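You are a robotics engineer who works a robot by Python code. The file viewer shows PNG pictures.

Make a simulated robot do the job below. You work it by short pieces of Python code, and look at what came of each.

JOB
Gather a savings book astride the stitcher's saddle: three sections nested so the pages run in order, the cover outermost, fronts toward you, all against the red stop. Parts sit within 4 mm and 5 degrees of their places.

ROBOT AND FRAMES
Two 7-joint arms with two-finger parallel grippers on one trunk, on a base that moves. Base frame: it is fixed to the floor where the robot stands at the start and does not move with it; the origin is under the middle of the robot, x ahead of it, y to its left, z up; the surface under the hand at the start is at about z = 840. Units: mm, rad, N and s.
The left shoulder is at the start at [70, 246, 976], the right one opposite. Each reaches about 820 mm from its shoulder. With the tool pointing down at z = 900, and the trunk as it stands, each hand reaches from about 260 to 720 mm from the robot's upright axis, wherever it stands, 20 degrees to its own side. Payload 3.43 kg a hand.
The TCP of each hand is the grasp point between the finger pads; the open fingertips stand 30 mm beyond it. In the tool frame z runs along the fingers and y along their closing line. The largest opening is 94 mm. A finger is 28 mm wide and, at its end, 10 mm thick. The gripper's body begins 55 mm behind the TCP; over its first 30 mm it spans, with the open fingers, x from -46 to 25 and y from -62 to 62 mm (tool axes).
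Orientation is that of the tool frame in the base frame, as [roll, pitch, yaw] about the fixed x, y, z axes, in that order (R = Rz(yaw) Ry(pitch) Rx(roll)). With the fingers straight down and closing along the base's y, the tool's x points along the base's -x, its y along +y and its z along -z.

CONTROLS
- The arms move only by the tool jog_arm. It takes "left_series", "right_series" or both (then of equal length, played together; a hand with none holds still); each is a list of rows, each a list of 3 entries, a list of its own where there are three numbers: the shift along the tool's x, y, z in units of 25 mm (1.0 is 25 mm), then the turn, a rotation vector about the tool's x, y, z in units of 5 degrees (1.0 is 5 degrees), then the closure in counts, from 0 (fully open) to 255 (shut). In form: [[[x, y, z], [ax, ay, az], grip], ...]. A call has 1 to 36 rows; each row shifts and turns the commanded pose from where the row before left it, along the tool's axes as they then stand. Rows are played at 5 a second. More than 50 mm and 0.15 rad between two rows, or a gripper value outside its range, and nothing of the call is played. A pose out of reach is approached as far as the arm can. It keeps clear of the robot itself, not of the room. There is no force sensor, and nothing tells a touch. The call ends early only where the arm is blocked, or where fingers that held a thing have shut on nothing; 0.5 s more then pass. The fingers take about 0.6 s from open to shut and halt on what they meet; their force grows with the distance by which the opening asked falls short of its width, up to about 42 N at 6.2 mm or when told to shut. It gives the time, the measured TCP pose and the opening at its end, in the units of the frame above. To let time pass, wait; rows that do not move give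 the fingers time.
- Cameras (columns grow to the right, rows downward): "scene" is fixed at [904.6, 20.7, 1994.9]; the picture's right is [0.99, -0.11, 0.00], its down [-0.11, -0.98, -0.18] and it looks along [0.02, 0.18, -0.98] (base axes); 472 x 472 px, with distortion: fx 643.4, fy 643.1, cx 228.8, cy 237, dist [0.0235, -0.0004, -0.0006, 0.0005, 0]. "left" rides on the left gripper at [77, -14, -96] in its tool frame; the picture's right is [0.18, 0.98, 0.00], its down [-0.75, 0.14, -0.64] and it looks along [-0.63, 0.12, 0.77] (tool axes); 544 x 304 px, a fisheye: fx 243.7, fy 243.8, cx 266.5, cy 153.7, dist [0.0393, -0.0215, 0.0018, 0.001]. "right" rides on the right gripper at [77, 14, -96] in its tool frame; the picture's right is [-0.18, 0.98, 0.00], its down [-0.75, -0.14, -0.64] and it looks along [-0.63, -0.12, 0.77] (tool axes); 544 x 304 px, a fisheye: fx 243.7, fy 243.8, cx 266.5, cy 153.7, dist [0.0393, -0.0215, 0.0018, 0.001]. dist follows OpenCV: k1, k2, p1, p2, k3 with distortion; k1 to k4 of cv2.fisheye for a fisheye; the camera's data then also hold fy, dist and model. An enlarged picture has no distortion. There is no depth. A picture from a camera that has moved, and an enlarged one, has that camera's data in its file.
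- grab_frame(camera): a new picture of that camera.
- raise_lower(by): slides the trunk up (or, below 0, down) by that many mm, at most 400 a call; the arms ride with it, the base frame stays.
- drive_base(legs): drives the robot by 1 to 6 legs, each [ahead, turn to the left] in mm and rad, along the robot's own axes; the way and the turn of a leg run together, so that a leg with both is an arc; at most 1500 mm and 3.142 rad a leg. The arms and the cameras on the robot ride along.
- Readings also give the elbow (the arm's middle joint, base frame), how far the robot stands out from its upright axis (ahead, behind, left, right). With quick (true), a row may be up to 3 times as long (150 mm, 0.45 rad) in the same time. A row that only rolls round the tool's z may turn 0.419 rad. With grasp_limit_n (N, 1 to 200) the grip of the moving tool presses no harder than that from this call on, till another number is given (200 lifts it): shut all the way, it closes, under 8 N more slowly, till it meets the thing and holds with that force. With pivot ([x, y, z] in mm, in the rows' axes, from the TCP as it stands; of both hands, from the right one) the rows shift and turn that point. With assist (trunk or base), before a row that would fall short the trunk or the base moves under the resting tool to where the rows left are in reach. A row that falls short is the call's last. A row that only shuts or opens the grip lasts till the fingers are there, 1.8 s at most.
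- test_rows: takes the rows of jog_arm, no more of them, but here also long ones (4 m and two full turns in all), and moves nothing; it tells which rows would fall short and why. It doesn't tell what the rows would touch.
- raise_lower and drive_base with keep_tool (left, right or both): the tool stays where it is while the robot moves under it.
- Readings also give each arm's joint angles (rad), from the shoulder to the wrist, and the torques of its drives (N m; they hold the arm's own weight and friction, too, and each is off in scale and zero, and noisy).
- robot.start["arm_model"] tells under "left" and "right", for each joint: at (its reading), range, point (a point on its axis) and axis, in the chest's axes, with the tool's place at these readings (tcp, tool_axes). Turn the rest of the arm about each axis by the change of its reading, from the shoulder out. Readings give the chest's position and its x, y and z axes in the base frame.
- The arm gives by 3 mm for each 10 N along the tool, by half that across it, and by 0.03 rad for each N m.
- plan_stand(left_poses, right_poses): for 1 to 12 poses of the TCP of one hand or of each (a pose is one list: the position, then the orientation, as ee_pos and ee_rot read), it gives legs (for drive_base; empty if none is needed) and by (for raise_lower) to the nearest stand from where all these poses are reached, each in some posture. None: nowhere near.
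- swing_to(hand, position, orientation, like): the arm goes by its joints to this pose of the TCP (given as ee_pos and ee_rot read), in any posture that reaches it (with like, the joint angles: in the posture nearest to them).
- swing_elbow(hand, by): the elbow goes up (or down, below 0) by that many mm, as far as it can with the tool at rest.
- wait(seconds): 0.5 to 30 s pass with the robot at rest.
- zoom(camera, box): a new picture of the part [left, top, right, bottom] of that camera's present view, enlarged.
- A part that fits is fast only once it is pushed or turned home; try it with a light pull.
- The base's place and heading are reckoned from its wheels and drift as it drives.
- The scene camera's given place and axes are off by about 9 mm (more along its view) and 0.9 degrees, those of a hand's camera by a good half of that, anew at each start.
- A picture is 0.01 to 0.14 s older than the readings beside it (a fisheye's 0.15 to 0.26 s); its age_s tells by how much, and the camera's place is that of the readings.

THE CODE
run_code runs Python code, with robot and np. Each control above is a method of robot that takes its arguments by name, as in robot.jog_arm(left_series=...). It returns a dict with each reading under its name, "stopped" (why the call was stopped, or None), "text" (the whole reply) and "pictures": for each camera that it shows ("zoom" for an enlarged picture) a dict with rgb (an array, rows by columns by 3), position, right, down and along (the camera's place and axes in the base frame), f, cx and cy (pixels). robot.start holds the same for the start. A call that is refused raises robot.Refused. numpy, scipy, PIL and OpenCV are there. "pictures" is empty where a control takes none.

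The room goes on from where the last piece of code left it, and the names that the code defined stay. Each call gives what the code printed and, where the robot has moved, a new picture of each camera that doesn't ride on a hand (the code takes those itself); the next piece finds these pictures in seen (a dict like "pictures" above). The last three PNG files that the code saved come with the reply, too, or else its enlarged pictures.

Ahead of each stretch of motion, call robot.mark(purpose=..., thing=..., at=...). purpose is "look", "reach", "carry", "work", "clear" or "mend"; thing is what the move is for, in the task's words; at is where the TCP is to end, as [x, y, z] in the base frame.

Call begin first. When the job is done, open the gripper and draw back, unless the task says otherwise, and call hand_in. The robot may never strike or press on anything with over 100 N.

Request:
begin()

```text
The code runs in /workdir/runs/start0.
time: 0.0
left_ee_pos: [470.7, 211.4, 1226.7]
left_ee_rot: [3.14, 0.0, 3.141]
left_width: 93.9
left_joint angles: [2.831, 0.038, 0.229, 0.815, 1.07, -2.744, 1.34]
left_joint torques: [10.78, -0.78, -0.3, -6.28, 0.11, -0.06, 0.08]
left_elbow: [189.1, 249.7, 1242.0]
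right_ee_pos: [489.9, -141.9, 1214.4]
right_ee_rot: [-3.141, 0.003, -3.142]
right_width: 93.9
right_joint angles: [2.707, -0.044, 0.38, 0.672, 1.101, -2.798, 1.538]
right_joint torques: [12.07, 2.47, 0.86, -7.23, -0.19, 0.1, -0.08]
right_elbow: [216.3, -223.3, 1226.7]
trunk travel left (down, up): [-556.0, 284.0]
robot x, y, heading: [2.5, -1.5, 0.006]
stands out: [536.0, 272.0, 309.0, 309.0]
chest position: [0.8, 0.6, 975.7]
chest axes: [[1.0, 0.0, -0.0001], [0.0, 1.0, 0.0], [0.0001, 0.0, 1.0]]
at 0 s; pictures: scene
```

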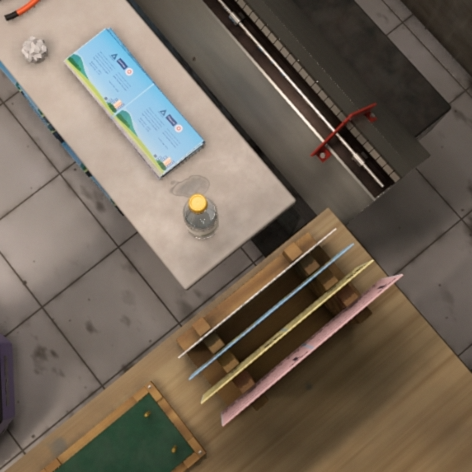

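```python
from PIL import Image
import cv2, json
print(robot.start.keys())
print(robot.start['text'])
print(robot.start['arm_model'])
def save(p,name,scale=1):
    im=Image.fromarray(p['rgb'])
    if scale!=1: im=im.resize((int(im.width*scale),int(im.height*scale)),Image.LANCZOS)
    im.save(name)
s=robot.grab_frame(camera='scene')['pictures']['scene']
l=robot.grab_frame(camera='left')['pictures']['left']
r=robot.grab_frame(camera='right')['pictures']['right']
print({k:v for k,v in s.items() if k!='rgb'})
print({k:v for k,v in l.items() if k!='rgb'})
save(s,'s.png',2);save(l,'l.png',2);save(r,'r.png',2)
```

```text
dict_keys(['stopped', 'text', 'time', 'left_ee_pos', 'left_ee_rot', 'left_width', 'left_joint angles', 'left_joint torques', 'left_elbow', 'right_ee_pos', 'right_ee_rot', 'right_width', 'right_joint angles', 'right_joint torques', 'right_elbow', 'trunk travel left (down, up)', 'robot x, y, heading', 'stands out', 'chest position', 'chest axes', 'pictures', 'arm_model'])
time: 0.0
left_ee_pos: [470.7, 211.4, 1226.7]
left_ee_rot: [3.14, 0.0, 3.141]
left_width: 93.9
left_joint angles: [2.831, 0.038, 0.229, 0.815, 1.07, -2.744, 1.34]
left_joint torques: [10.78, -0.78, -0.3, -6.28, 0.11, -0.06, 0.08]
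left_elbow: [189.1, 249.7, 1242.0]
right_ee_pos: [489.9, -141.9, 1214.4]
right_ee_rot: [-3.141, 0.003, -3.142]
right_width: 93.9
right_joint angles: [2.707, -0.044, 0.38, 0.672, 1.101, -2.798, 1.538]
right_joint torques: [12.07, 2.47, 0.86, -7.23, -0.19, 0.1, -0.08]
right_elbow: [216.3, -223.3, 1226.7]
trunk travel left (down, up): [-556.0, 284.0]
robot x, y, heading: [2.5, -1.5, 0.006]
stands out: [536.0, 272.0, 309.0, 309.0]
chest position: [0.8, 0.6, 975.7]
chest axes: [[1.0, 0.0, -0.0001], [0.0, 1.0, 0.0], [0.0001, 0.0, 1.0]]
{'left': {'at': [2.8311, 0.0391, 0.22811, 0.81577, 1.06936, -2.74348, 1.34111], 'range': [[-1.15192, 2.96706], [-0.40143, 2.56563], [-2.56563, 2.56563], [0.03491, 2.51327], [-2.86234, 2.86234], [-2.86234, 2.86234], [-3.00197, 3.00197]], 'point': [[69.9, 177.0, 0.1], [69.9, 246.3, 0.1], [96.4, 249.7, 82.7], [185.8, 250.9, 267.0], [268.4, 241.6, 340.7], [470.0, 210.3, 441.1], [470.1, 210.3, 386.1]], 'axis': [[0.0, -1.0, 0.0], [-0.9522, 0.0, 0.3054], [-0.3052, -0.0391, -0.9515], [0.2036, 0.9734, -0.1054], [-0.8866, 0.1377, -0.4416], [-0.8436, -0.1971, 0.4995], [-0.0007, -0.0002, 1.0]], 'slides': [False, False, False, False, False, False, False], 'tcp': [470.2, 210.3, 251.1], 'tool_axes': [[-1.0, 0.0001, -0.0007], [0.0001, 1.0, 0.0002], [0.0007, 0.0002, -1.0]]}, 'right': {'at': [2.70683, -0.04381, 0.37978, 0.67125, 1.10183, -2.79794, 1.53781], 'range': [[-1.15192, 2.96706], [-0.40143, 2.56563], [-2.56563, 2.56563], [0.03491, 2.51327], [-2.86234, 2.86234], [-2.86234, 2.86234], [-3.00197, 3.00197]], 'point': [[69.9, -177.1, 0.1], [69.9, -246.3, 0.1], [106.4, -242.5, 78.8], [216.5, -222.7, 250.4], [295.7, -202.1, 325.5], [488.8, -141.9, 429.4], [488.9, -142.0, 374.4]], 'axis': [[0.0, -1.0, 0.0], [0.907, 0.0, -0.4211], [0.4207, 0.0437, 0.9062], [-0.3533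, 0.9279, 0.1192], [0.8491, 0.2646, 0.4571], [0.8663, -0.0278, -0.4988], [0.0016, -0.0001, -1.0]], 'slides': [False, False, False, False, False, False, False], 'tcp': [489.1, -142.0, 239.4], 'tool_axes': [[-1.0, -0.0008, -0.0016], [-0.0008, 1.0, -0.0001], [0.0016, -0.0001, -1.0]]}}
{'position': array([ 904.6,   20.7, 1994.9]), 'right': array([ 0.9942, -0.1071,  0.    ]), 'down': array([-0.1053, -0.9776, -0.1823]), 'along': array([ 0.0195,  0.1813, -0.9832]), 'f': 643.4, 'cx': 228.8, 'cy': 237.0, 'fy': 643.1, 'dist': array([ 0.0235, -0.0004, -0.0006,  0.0005,  0.    ]), 'model': 'radial', 'age_s': 0.07}
{'position': array([ 394.4,  195.7, 1320.9]), 'right': array([-1.838e-01,  9.829e-01, -1.000e-04]), 'down': array([0.7529, 0.1408, 0.6429]), 'along': array([ 0.632 ,  0.1181, -0.766 ]), 'f': 243.7, 'cx': 266.5, 'cy': 153.7, 'fy': 243.8, 'dist': array([ 0.0393, -0.0215,  0.0018,  0.001 ]), 'model': 'fisheye', 'age_s': 0.201}
at 0 s; pictures: s.png, l.png, r.png
```

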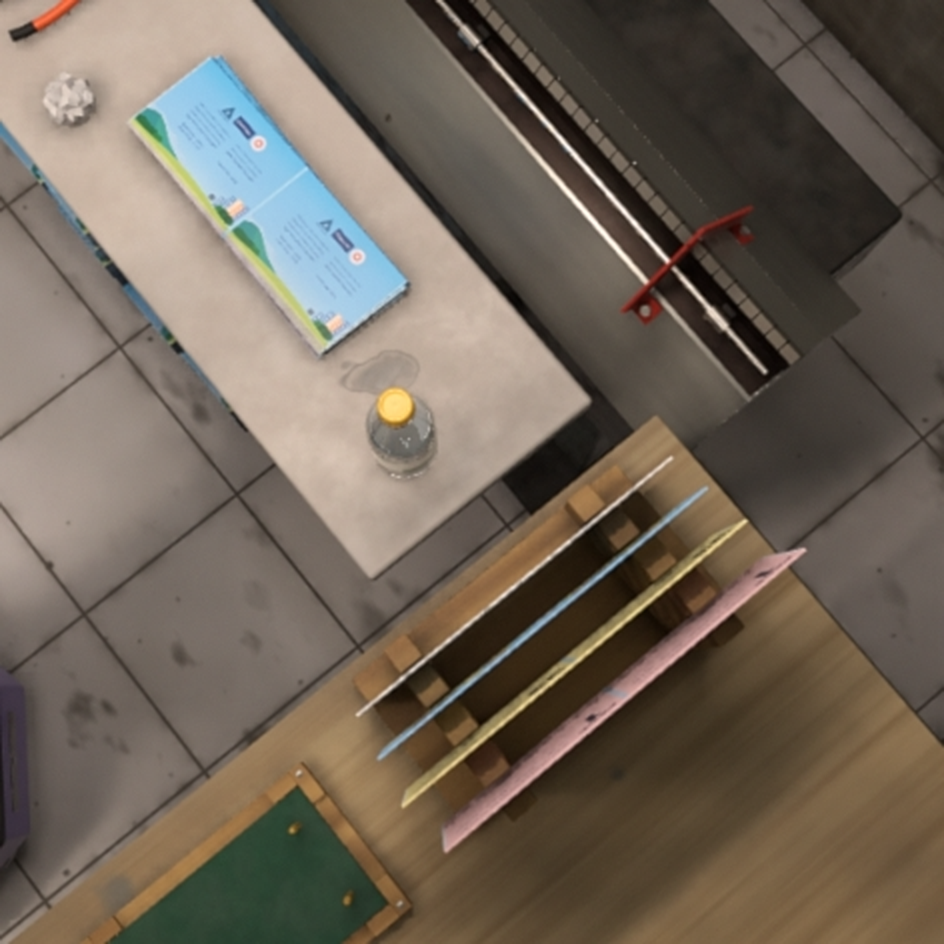

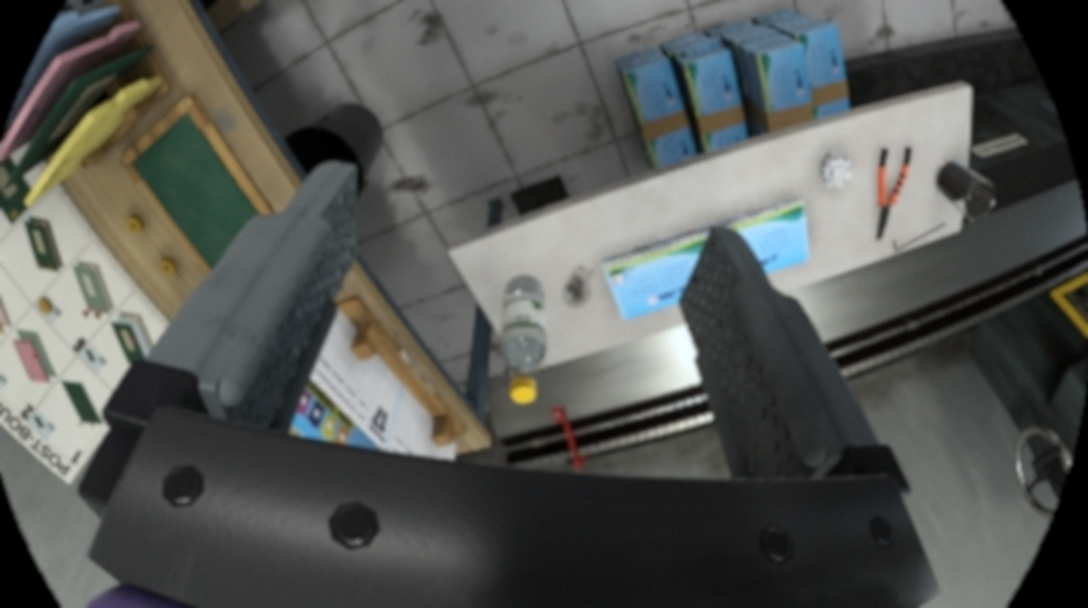

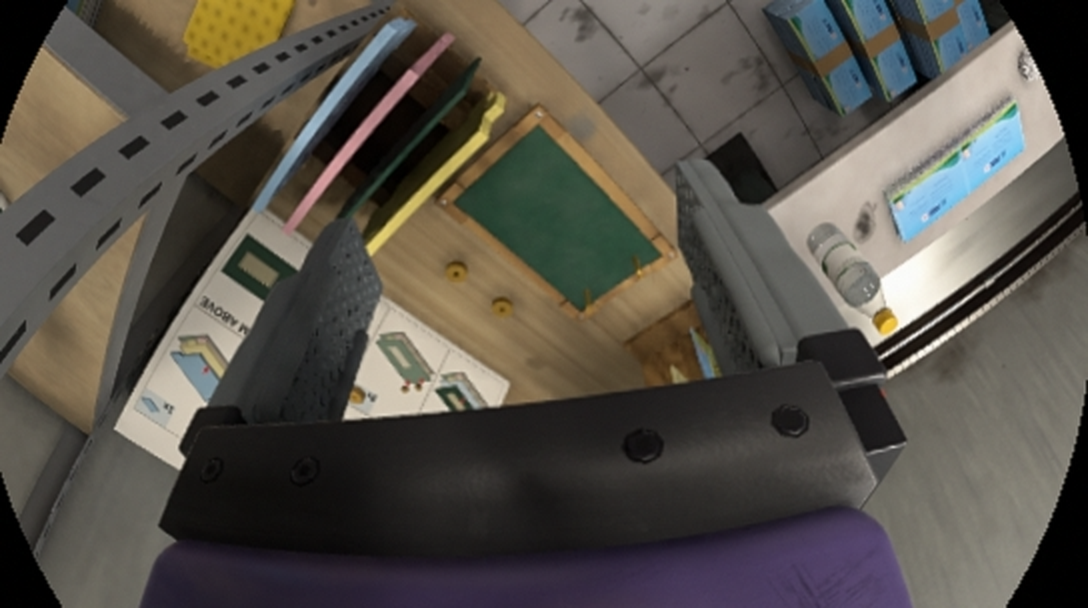

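```python
def zoom(cam,box,name=None,scale=1):
    z=robot.zoom(camera=cam,box=box)['pictures']['zoom']
    if name: save(z,name,scale)
    return z
z1=zoom('scene',[160,200,420,460],'z1.png',2)
print(z1['rgb'].shape,{k:v for k,v in z1.items() if k!='rgb'})
z2=zoom('scene',[280,70,440,230],'z2.png',2)
z3=zoom('scene',[130,0,330,200],'z3.png',2)
```

```text
(472, 472, 3) {'position': array([ 904.6,   20.7, 1994.9]), 'right': array([ 0.9942, -0.1071,  0.    ]), 'down': array([-0.1053, -0.9776, -0.1823]), 'along': array([ 0.0195,  0.1813, -0.9832]), 'f': 1169.9, 'cx': 125.1, 'cy': 67.2, 'age_s': 0.07}
at 0 s; pictures: z1.png, z2.png, z3.png
```

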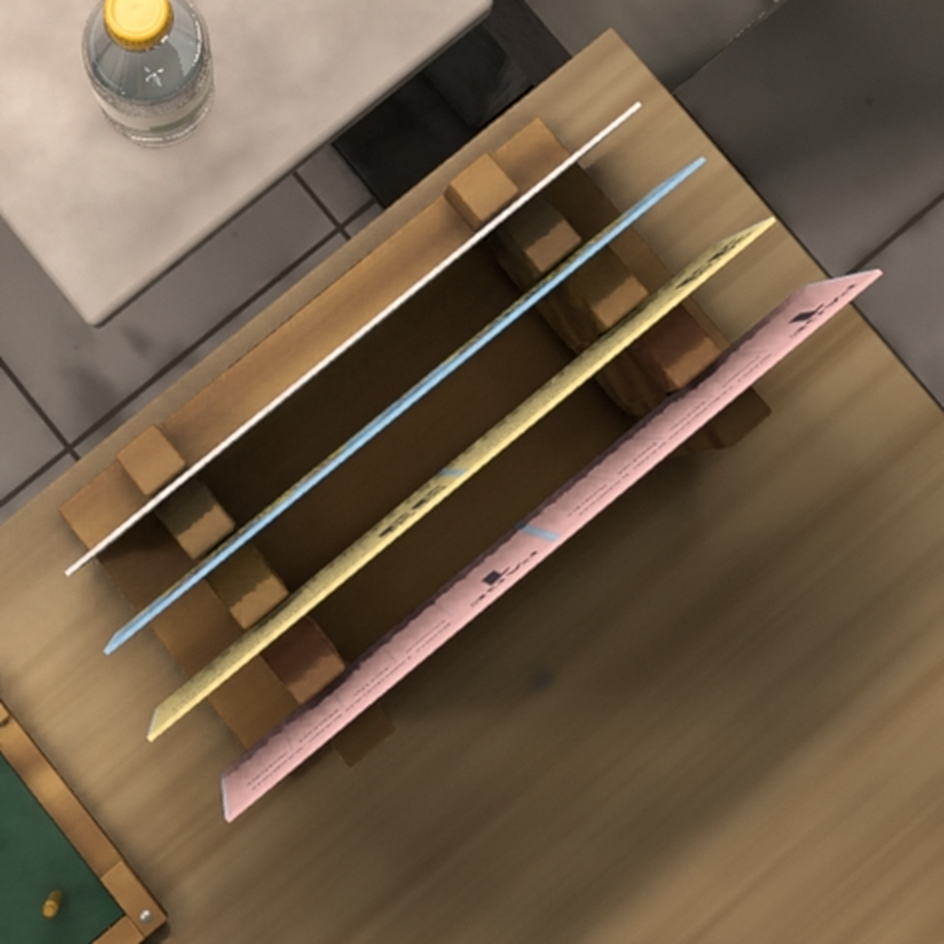

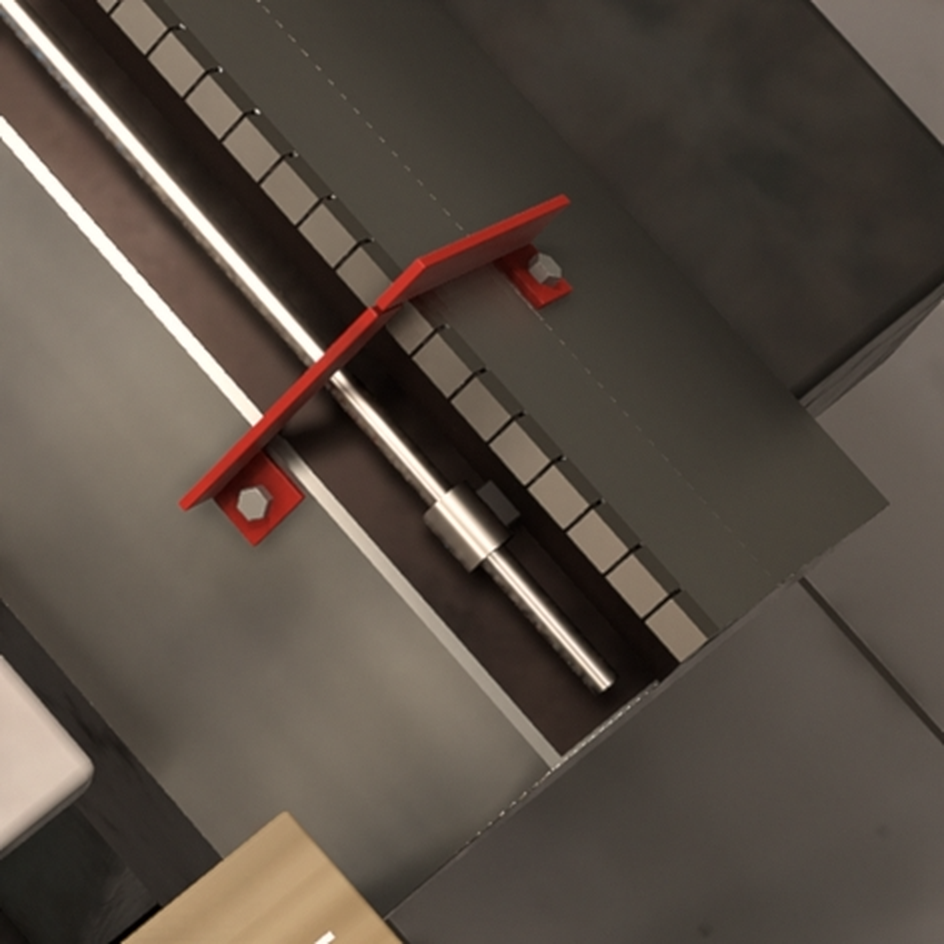

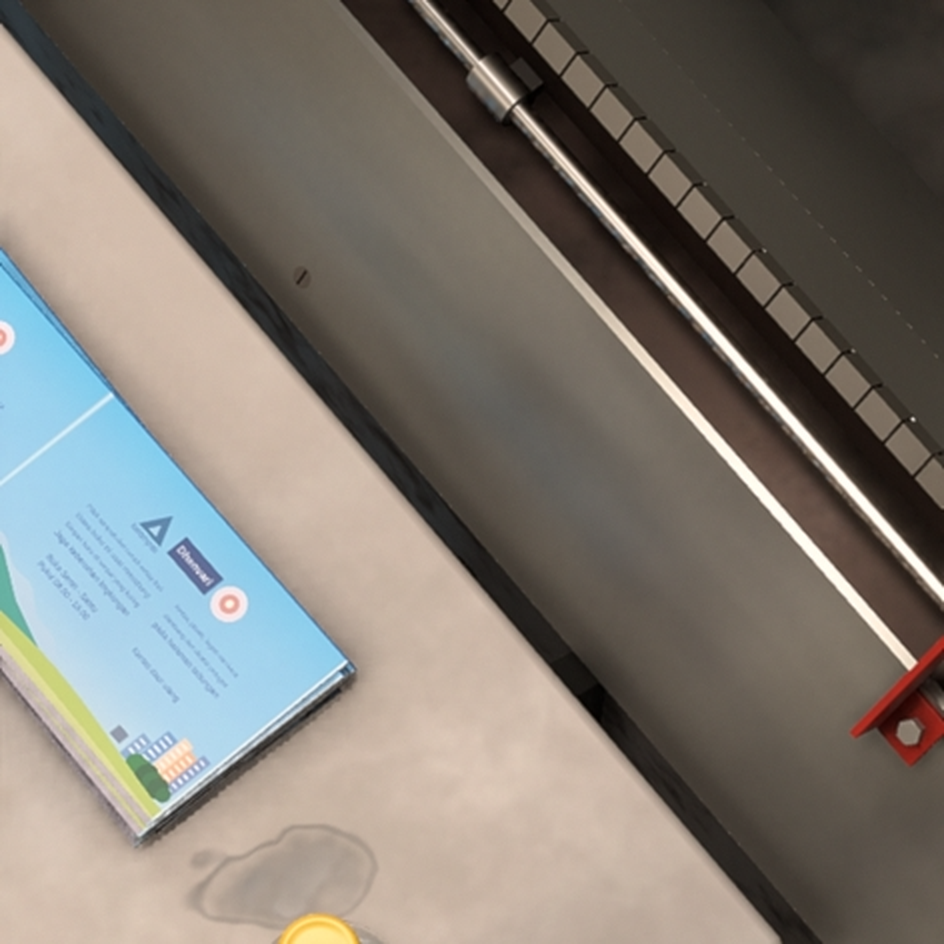

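```python
za=zoom('left',[130,130,270,250],'za.png',2)
zb=zoom('left',[230,150,370,250],'zb.png',2)
zc=zoom('left',[390,30,544,200],'zc.png',2)
print(za['rgb'].shape,{k:v for k,v in za.items() if k!='rgb'})
```

```text
(544, 544, 3) {'position': array([ 394.4,  195.7, 1320.9]), 'right': array([-1.838e-01,  9.829e-01, -1.000e-04]), 'down': array([0.7529, 0.1408, 0.6429]), 'along': array([ 0.632 ,  0.1181, -0.766 ]), 'f': 811.4, 'cx': 531.6, 'cy': 128.0, 'age_s': 0.201}
at 0 s; pictures: za.png, zb.png, zc.png
```

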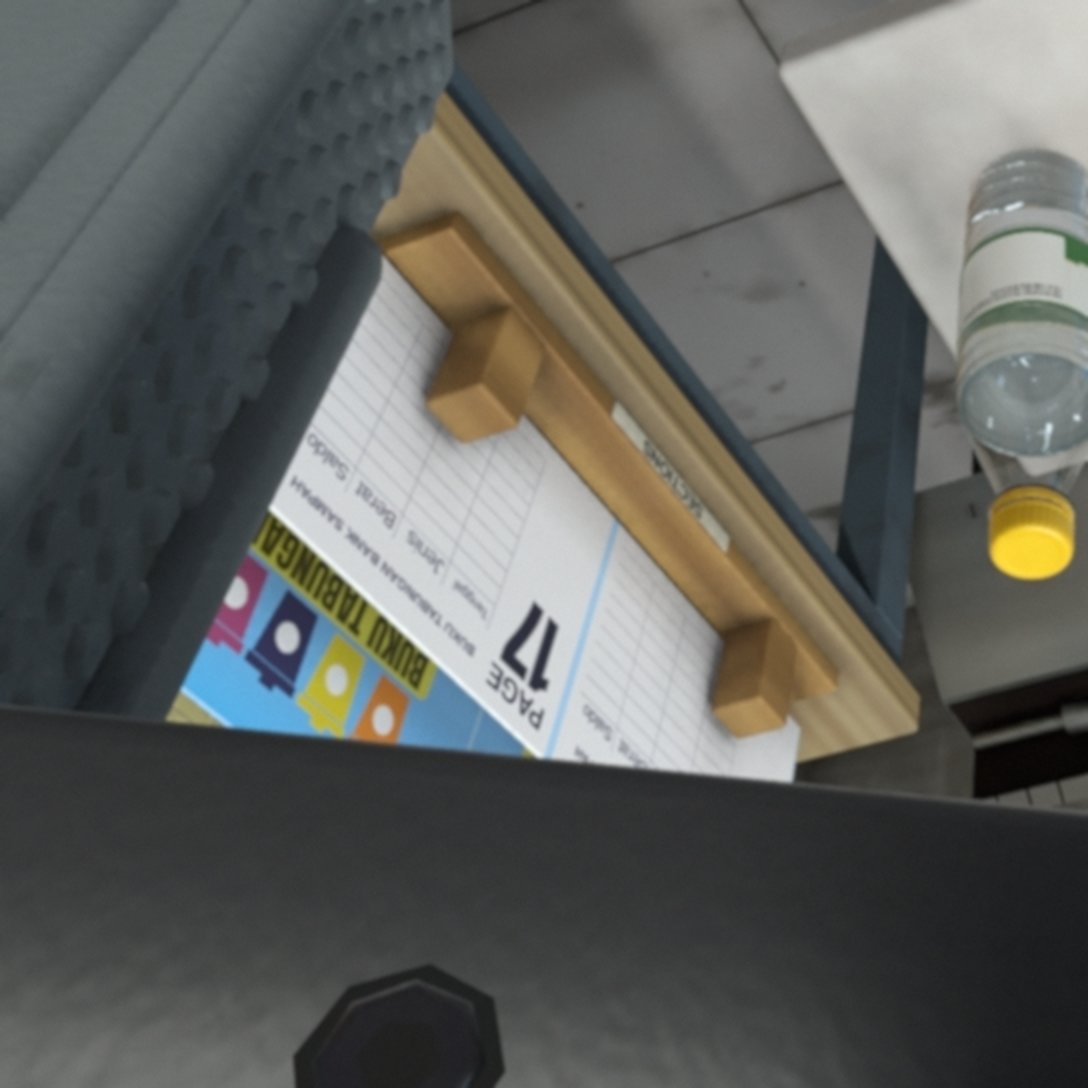

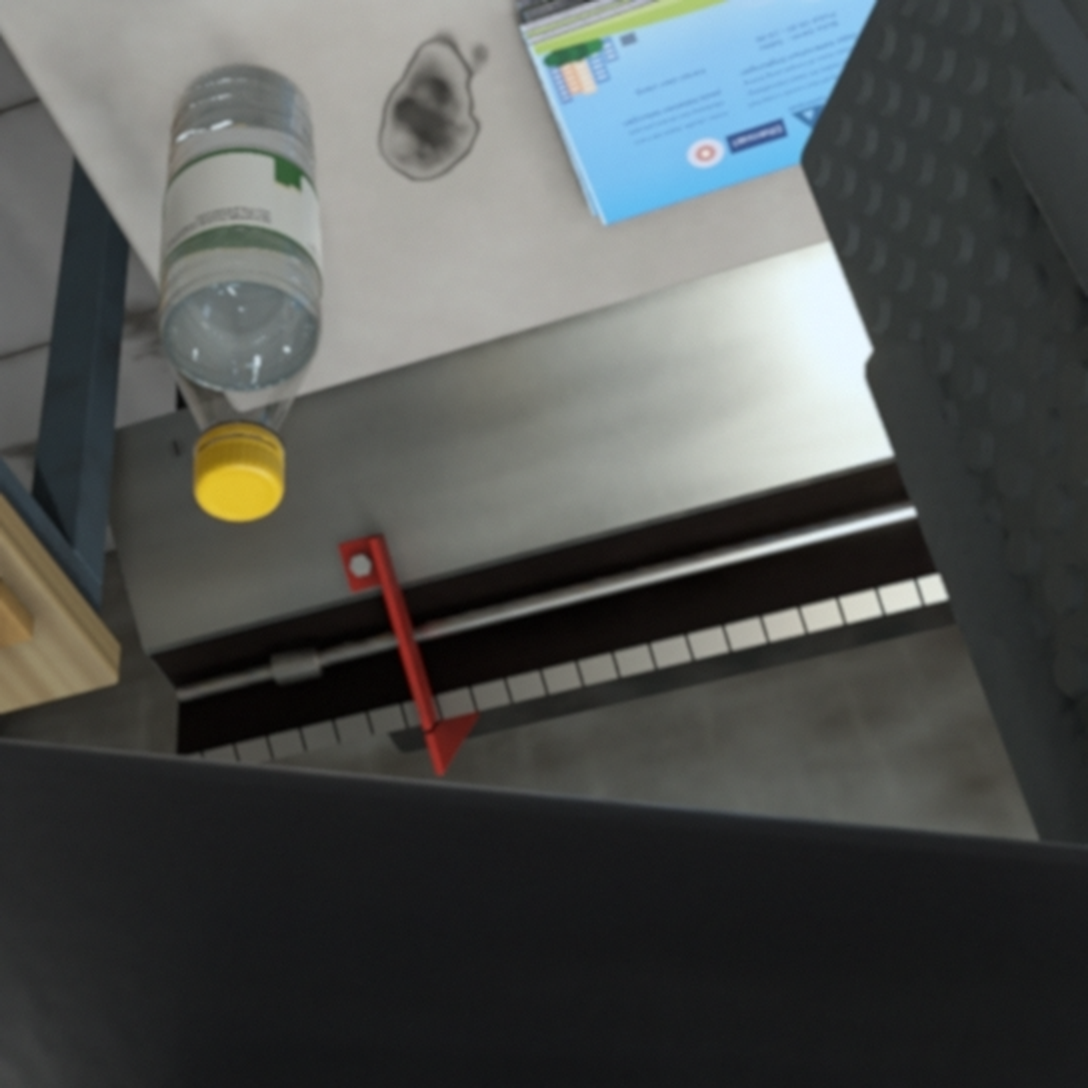

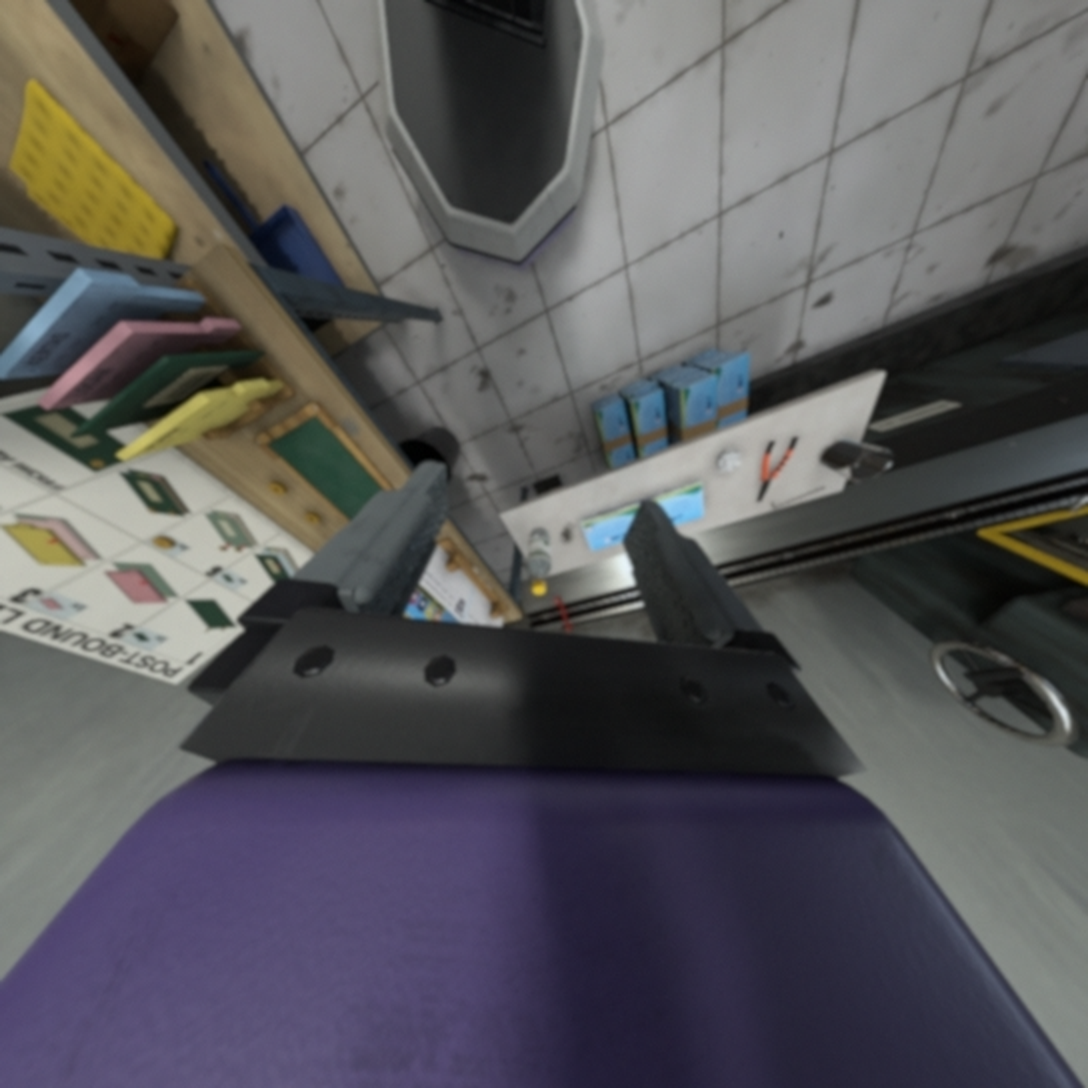

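```python
zd=zoom('scene',[170,330,270,430],'zd.png',2)
ze=zoom('scene',[310,215,410,315],'ze.png',2)
zf=zoom('scene',[245,280,345,380],'zf.png',2)
```

```text
at 0 s; pictures: zd.png, ze.png, zf.png
```

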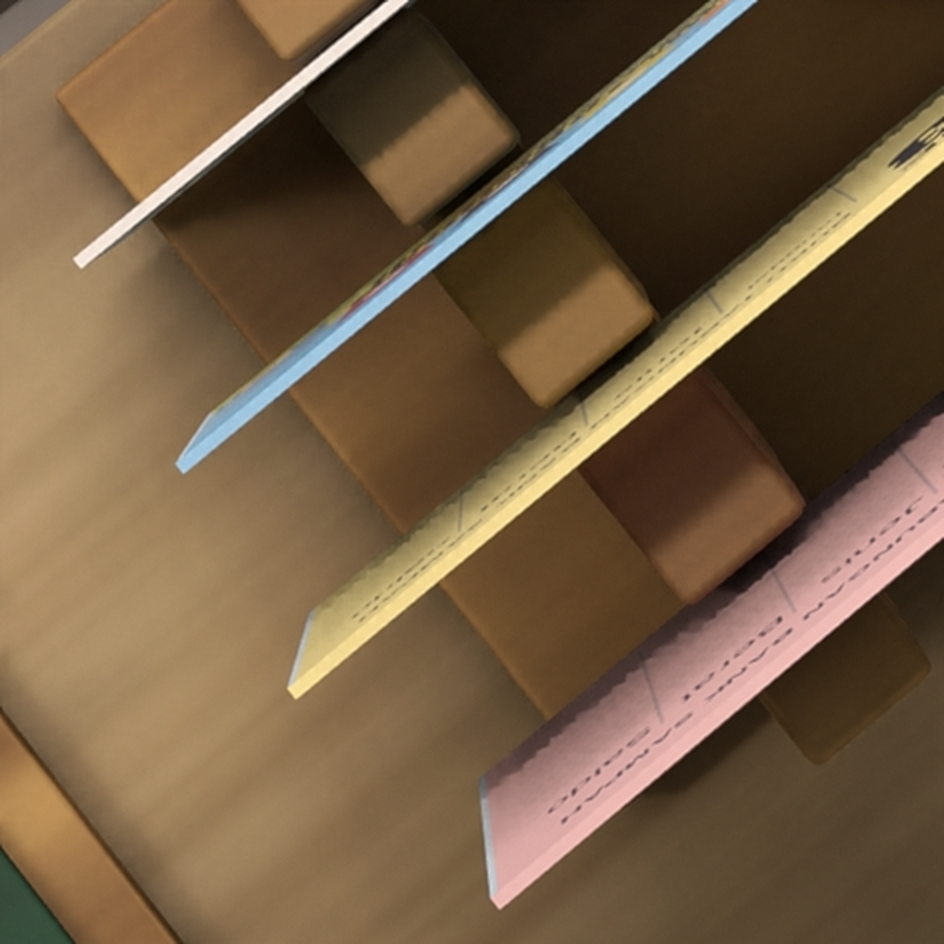

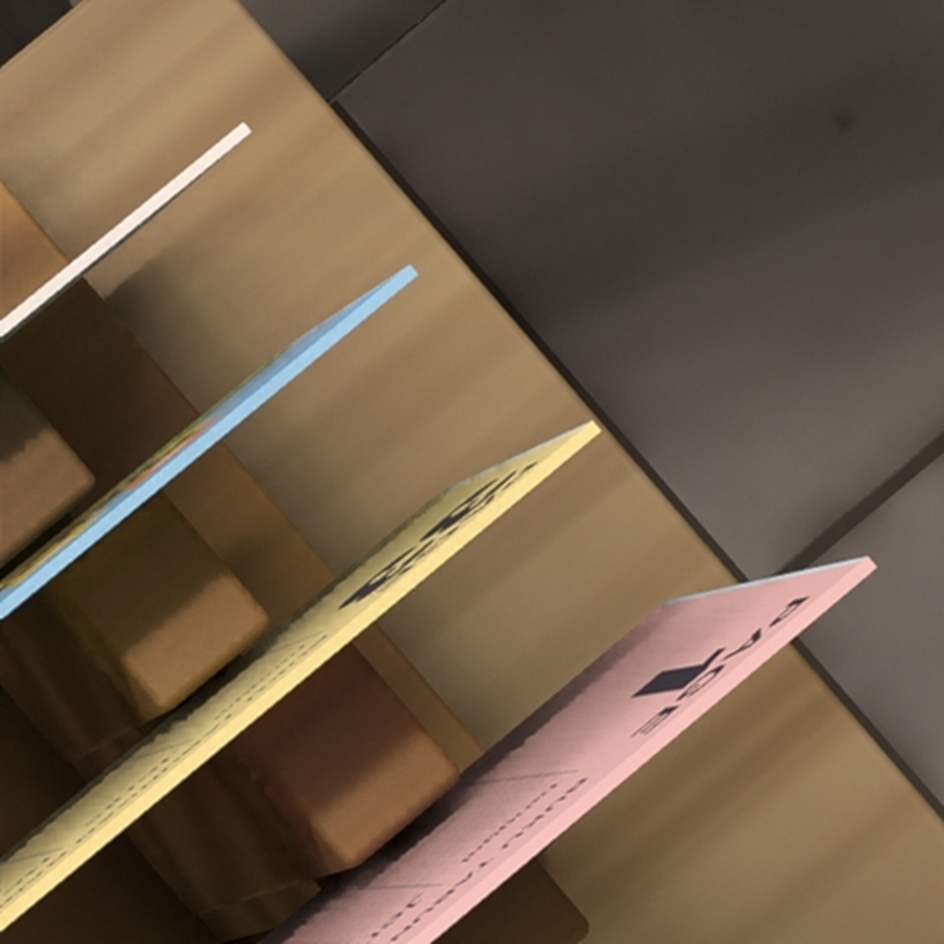

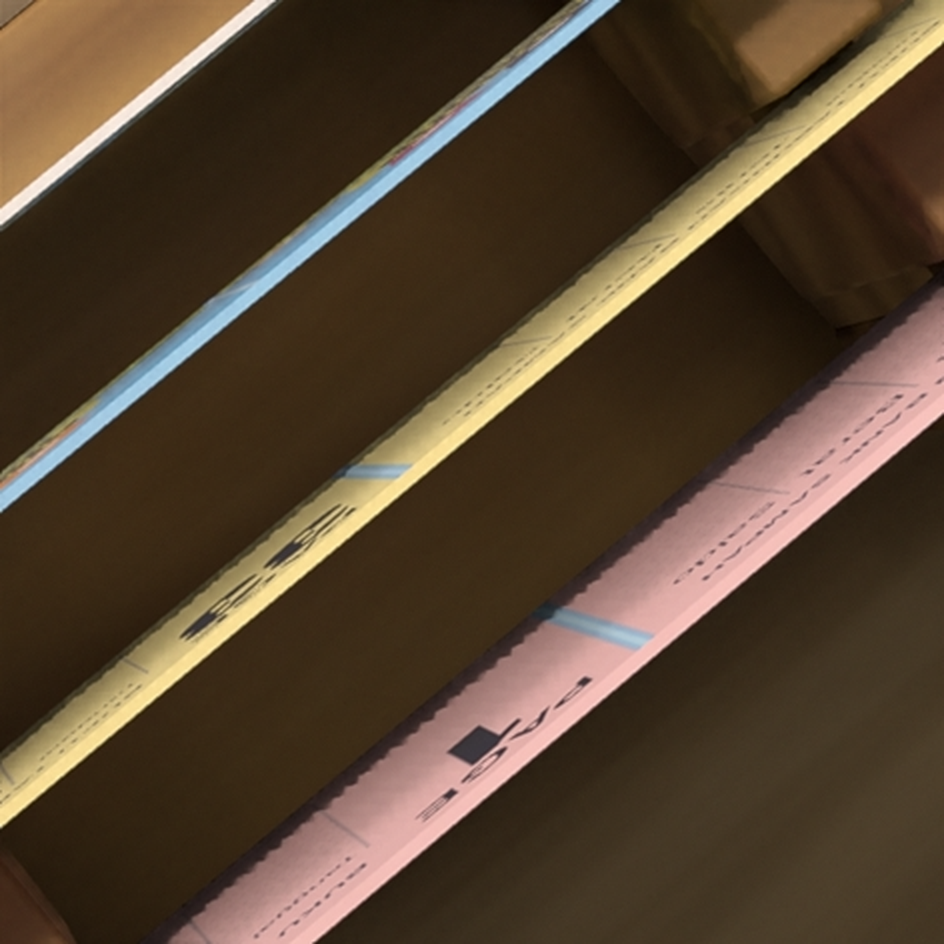

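```python
zg=zoom('scene',[172,325,222,375],'zg.png',2)
zh=zoom('scene',[290,220,345,275],'zh.png',2)
zi=zoom('right',[300,120,400,200],'zi.png',2)
```

```text
at 0 s; pictures: zg.png, zh.png, zi.png
```

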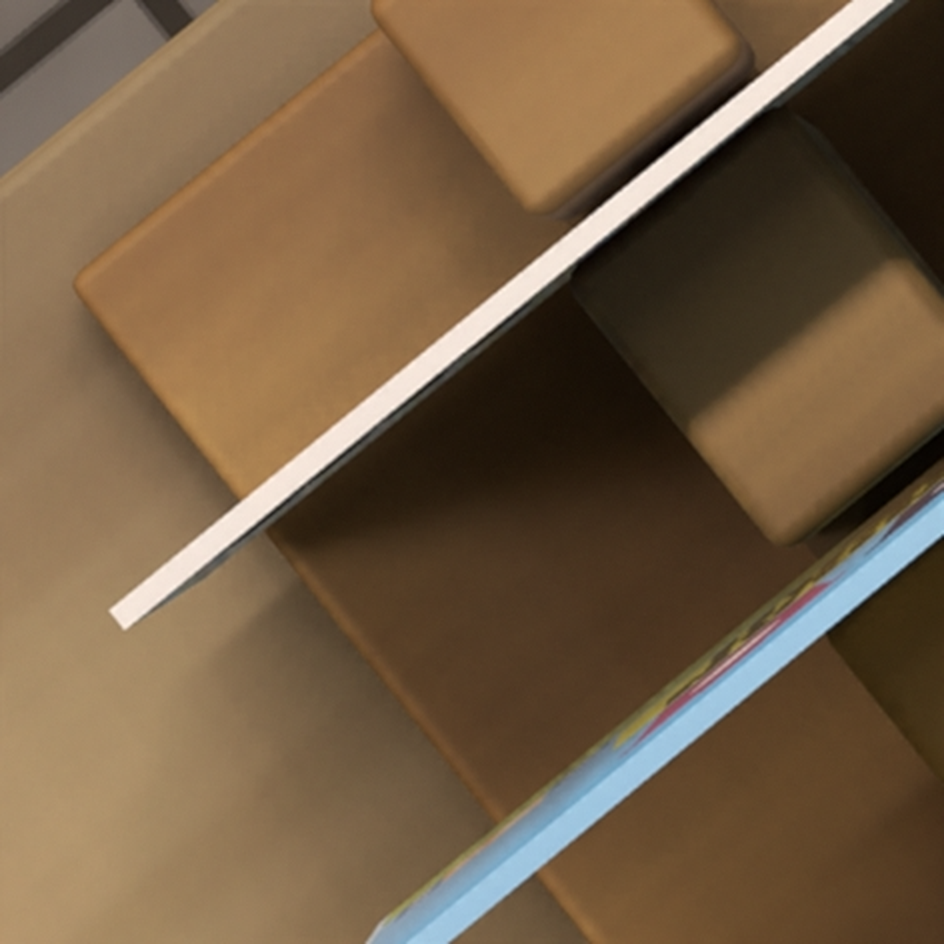

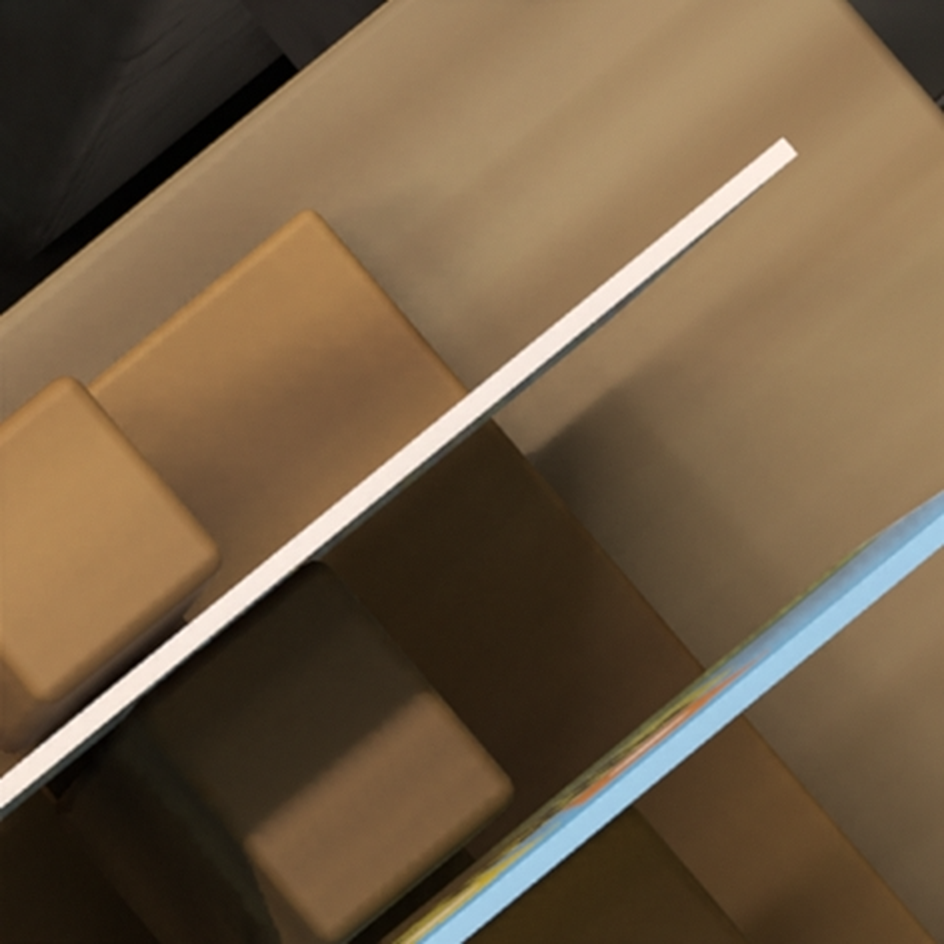

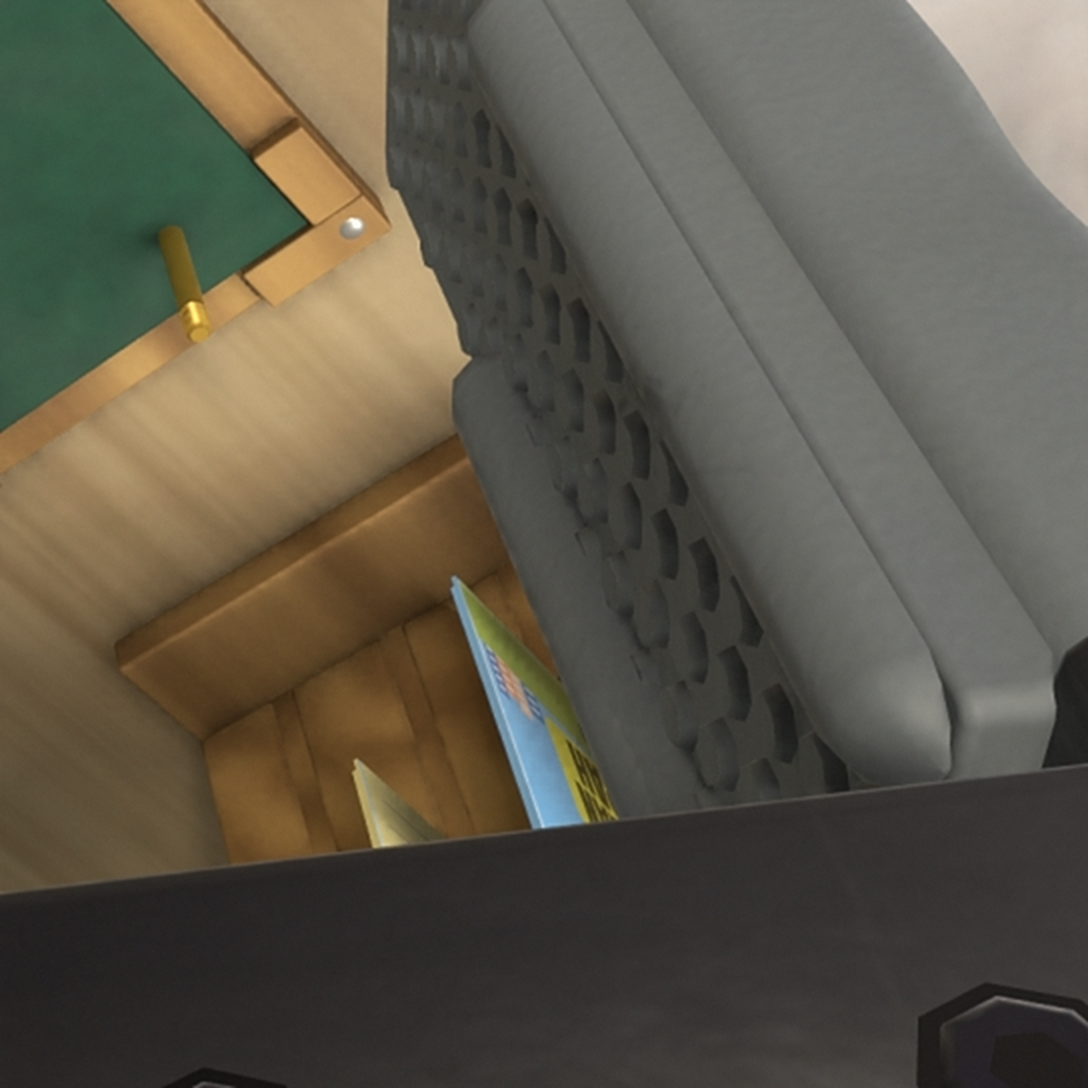

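```python
from scipy.spatial.transform import Rotation as Rot
np.set_printoptions(precision=1,suppress=True,linewidth=150)
def ray(p,u,v,sc=2):
    u=(u+0.5)/sc-0.5; v=(v+0.5)/sc-0.5
    m=p.get('model')
    K=np.array([[p['f'],0,p['cx']],[0,p.get('fy',p['f']),p['cy']],[0,0,1.]])
    if m=='fisheye':
        x,y=cv2.fisheye.undistortPoints(np.array([[[u,v]]],float),K,np.array(p['dist'],float))[0,0]
    elif m=='radial':
        x,y=cv2.undistortPoints(np.array([[[u,v]]],float),K,np.array(p['dist'],float))[0,0]
    else:
        x=(u-p['cx'])/p['f']; y=(v-p['cy'])/p['f']
    d=np.array(p['along'])+x*np.array(p['right'])+y*np.array(p['down'])
    return np.array(p['position'],float),d/np.linalg.norm(d)
def tri(*rays):
    A=np.zeros((3,3));b=np.zeros(3)
    for o,d in rays:
        M=np.eye(3)-np.outer(d,d);A+=M;b+=M@o
    X=np.linalg.solve(A,b)
    return X,np.array([np.linalg.norm(np.cross(X-o,d)) for o,d in rays])
def atz(r,z):
    o,d=r; return o+d*(z-o[2])/d[2]
for n,a,b in [('bolt',ray(z2,254,502),ray(zb,360,566)),
 ('stop near cor',ray(z2,180,503),ray(zb,383,535)),
 ('stop notch',ray(z2,373,306),ray(zb,438,728)),
 ('stop apex2',ray(z2,418,259),ray(zb,446,772)),
 ('stop far',ray(z2,563,194),ray(zb,480,716)),
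 ('collar',ray(z2,467,526),ray(zb,296,667)),
 ('rod end',ray(z2,606,686),ray(zb,180,695)),
 ('plate top end',ray(z2,560,762),ray(zb,148,655)),
 ('bench cor',ray(z1,611,29),ray(za,918,728)),
 ('table cor',ray(s,372,578),ray(za,781,70)),
 ('cap',ray(s,396,405),ray(zb,238,489)),
 ('post1 L',ray(z1,116,455),ray(za,426,400)),
 ('rack cor L',ray(z1,59,510),ray(za,456,222)),
 ('rack cor R',ray(z1,539,118),ray(za,836,692)),
 ]:
    print(n,*tri(a,b))
print('tray screw',*tri(ray(s,400,905),ray(zi,351,228)))
zj=zoom('right',[325,155,365,195],'zj.png',2)
zk=zoom('left',[265,195,305,240],'zk.png',2)
zl=zoom('left',[235,200,275,240],'zl.png',2)
```

```text
bolt [1136.8  390.7  740.5] [8.4 8.4]
stop near cor [1112.2  396.2  736.9] [6.5 6.5]
stop notch [1171.6  434.6  811.9] [5.1 5.1]
stop apex2 [1184.3  441.6  829.6] [6. 6.]
stop far [1258.1  489.4  744.6] [7.5 7.5]
collar [1202.6  367.9  763.4] [8.4 8.4]
rod end [1240.3  308.1  764. ] [8. 8.]
plate top end [1224.5  286.8  750.9] [8. 8.]
bench cor [1113.5  260.9  842.4] [6.8 6.8]
table cor [829.6 153.8 692.7] [10.4 10.4]
cap [879.  279.6 914.1] [6.6 6.6]
post1 L [843.3  63.4 913.4] [15.8 15.8]
rack cor L [812.3  50.4 848.5] [8.6 8.6]
rack cor R [1069.1  216.6  857.1] [7. 7.]
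tray screw [808.8 -77.1 808.7] [67.1 67.1]
at 0 s; pictures: zj.png, zk.png, zl.png
```

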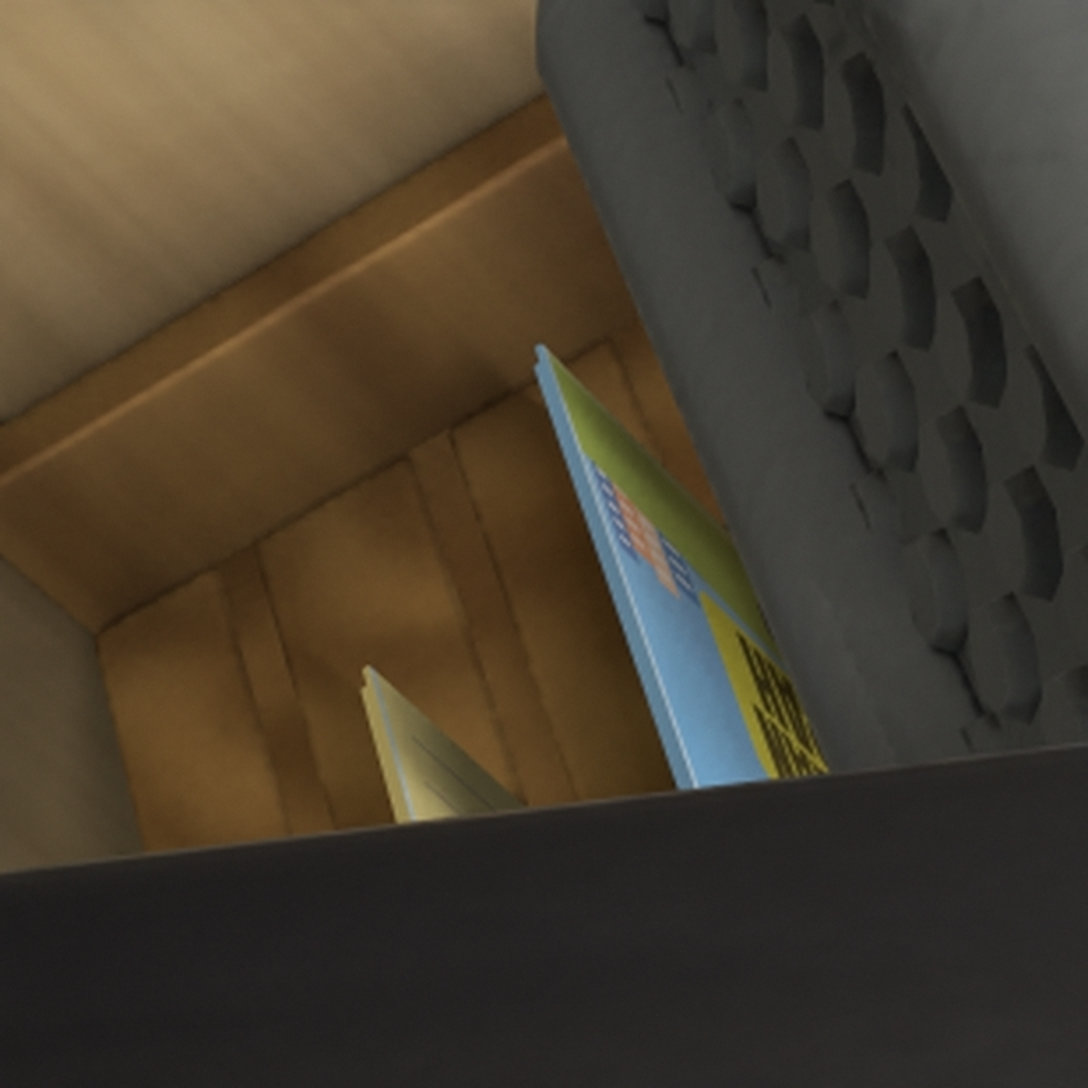

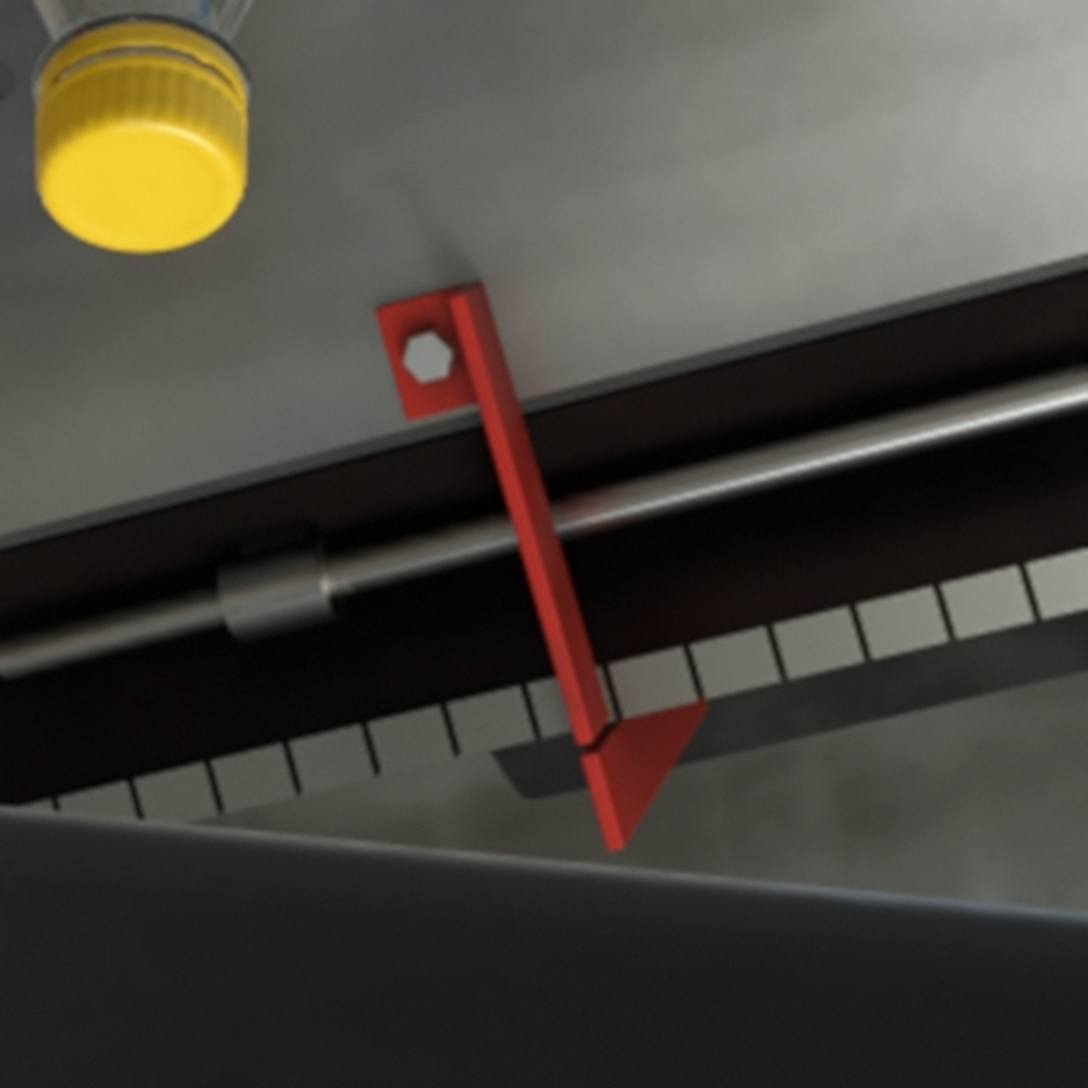

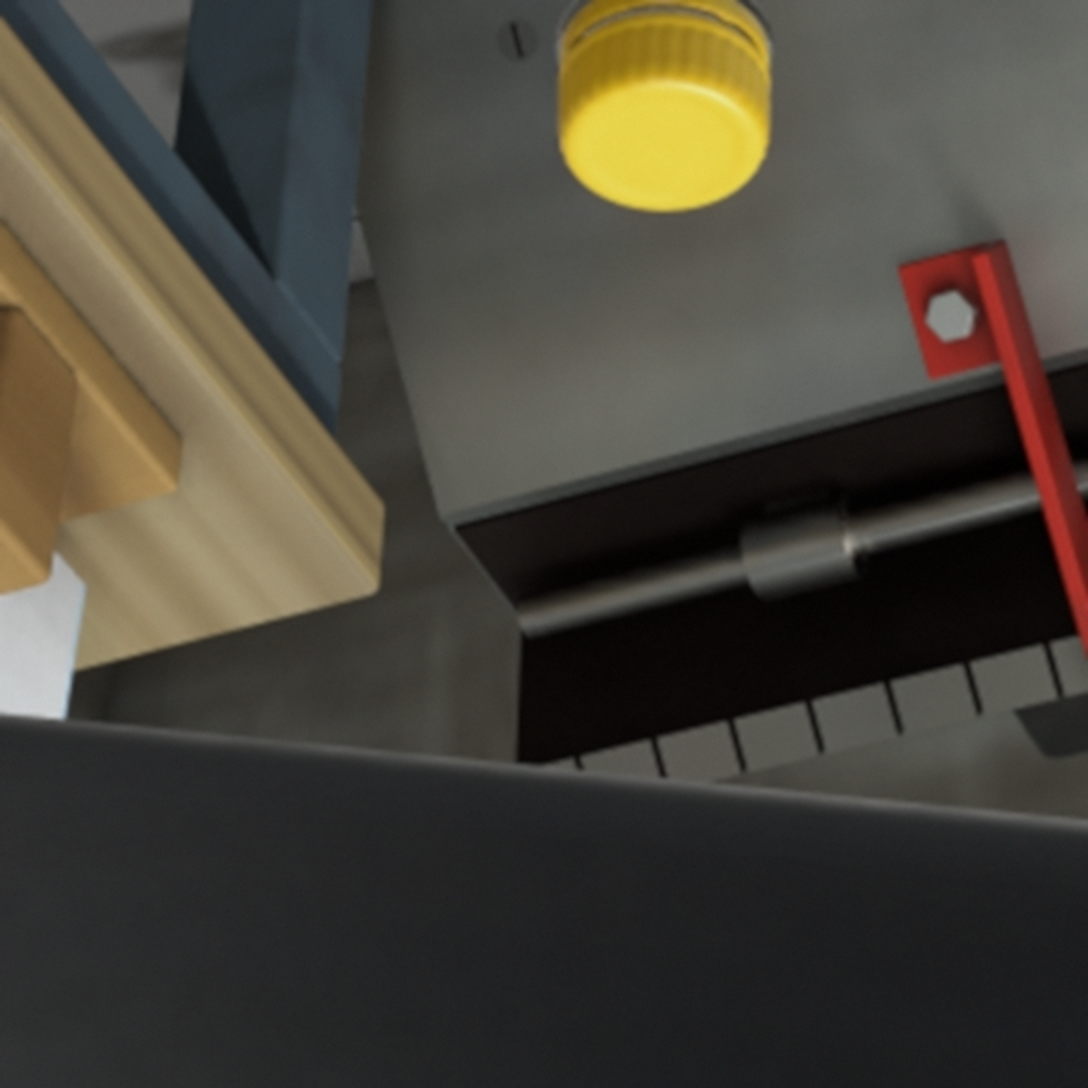

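```python
zm=zoom('left',[215,60,315,150],'zm.png',2)
zn=zoom('left',[290,0,430,110],'zn.png',2)
zo=zoom('right',[335,0,480,125],'zo.png',2)
for p in (zj,zm,zn,zo,zc): print(p['f'],p['cx'],p['cy'])
```

```text
2029.4 -411.1 84.3
1250.1 280.3 536.4
658.1 -64.6 617.5
473.4 -136.9 545.4
126.8 271.8 271.8
at 0 s; pictures: zm.png, zn.png, zo.png
```

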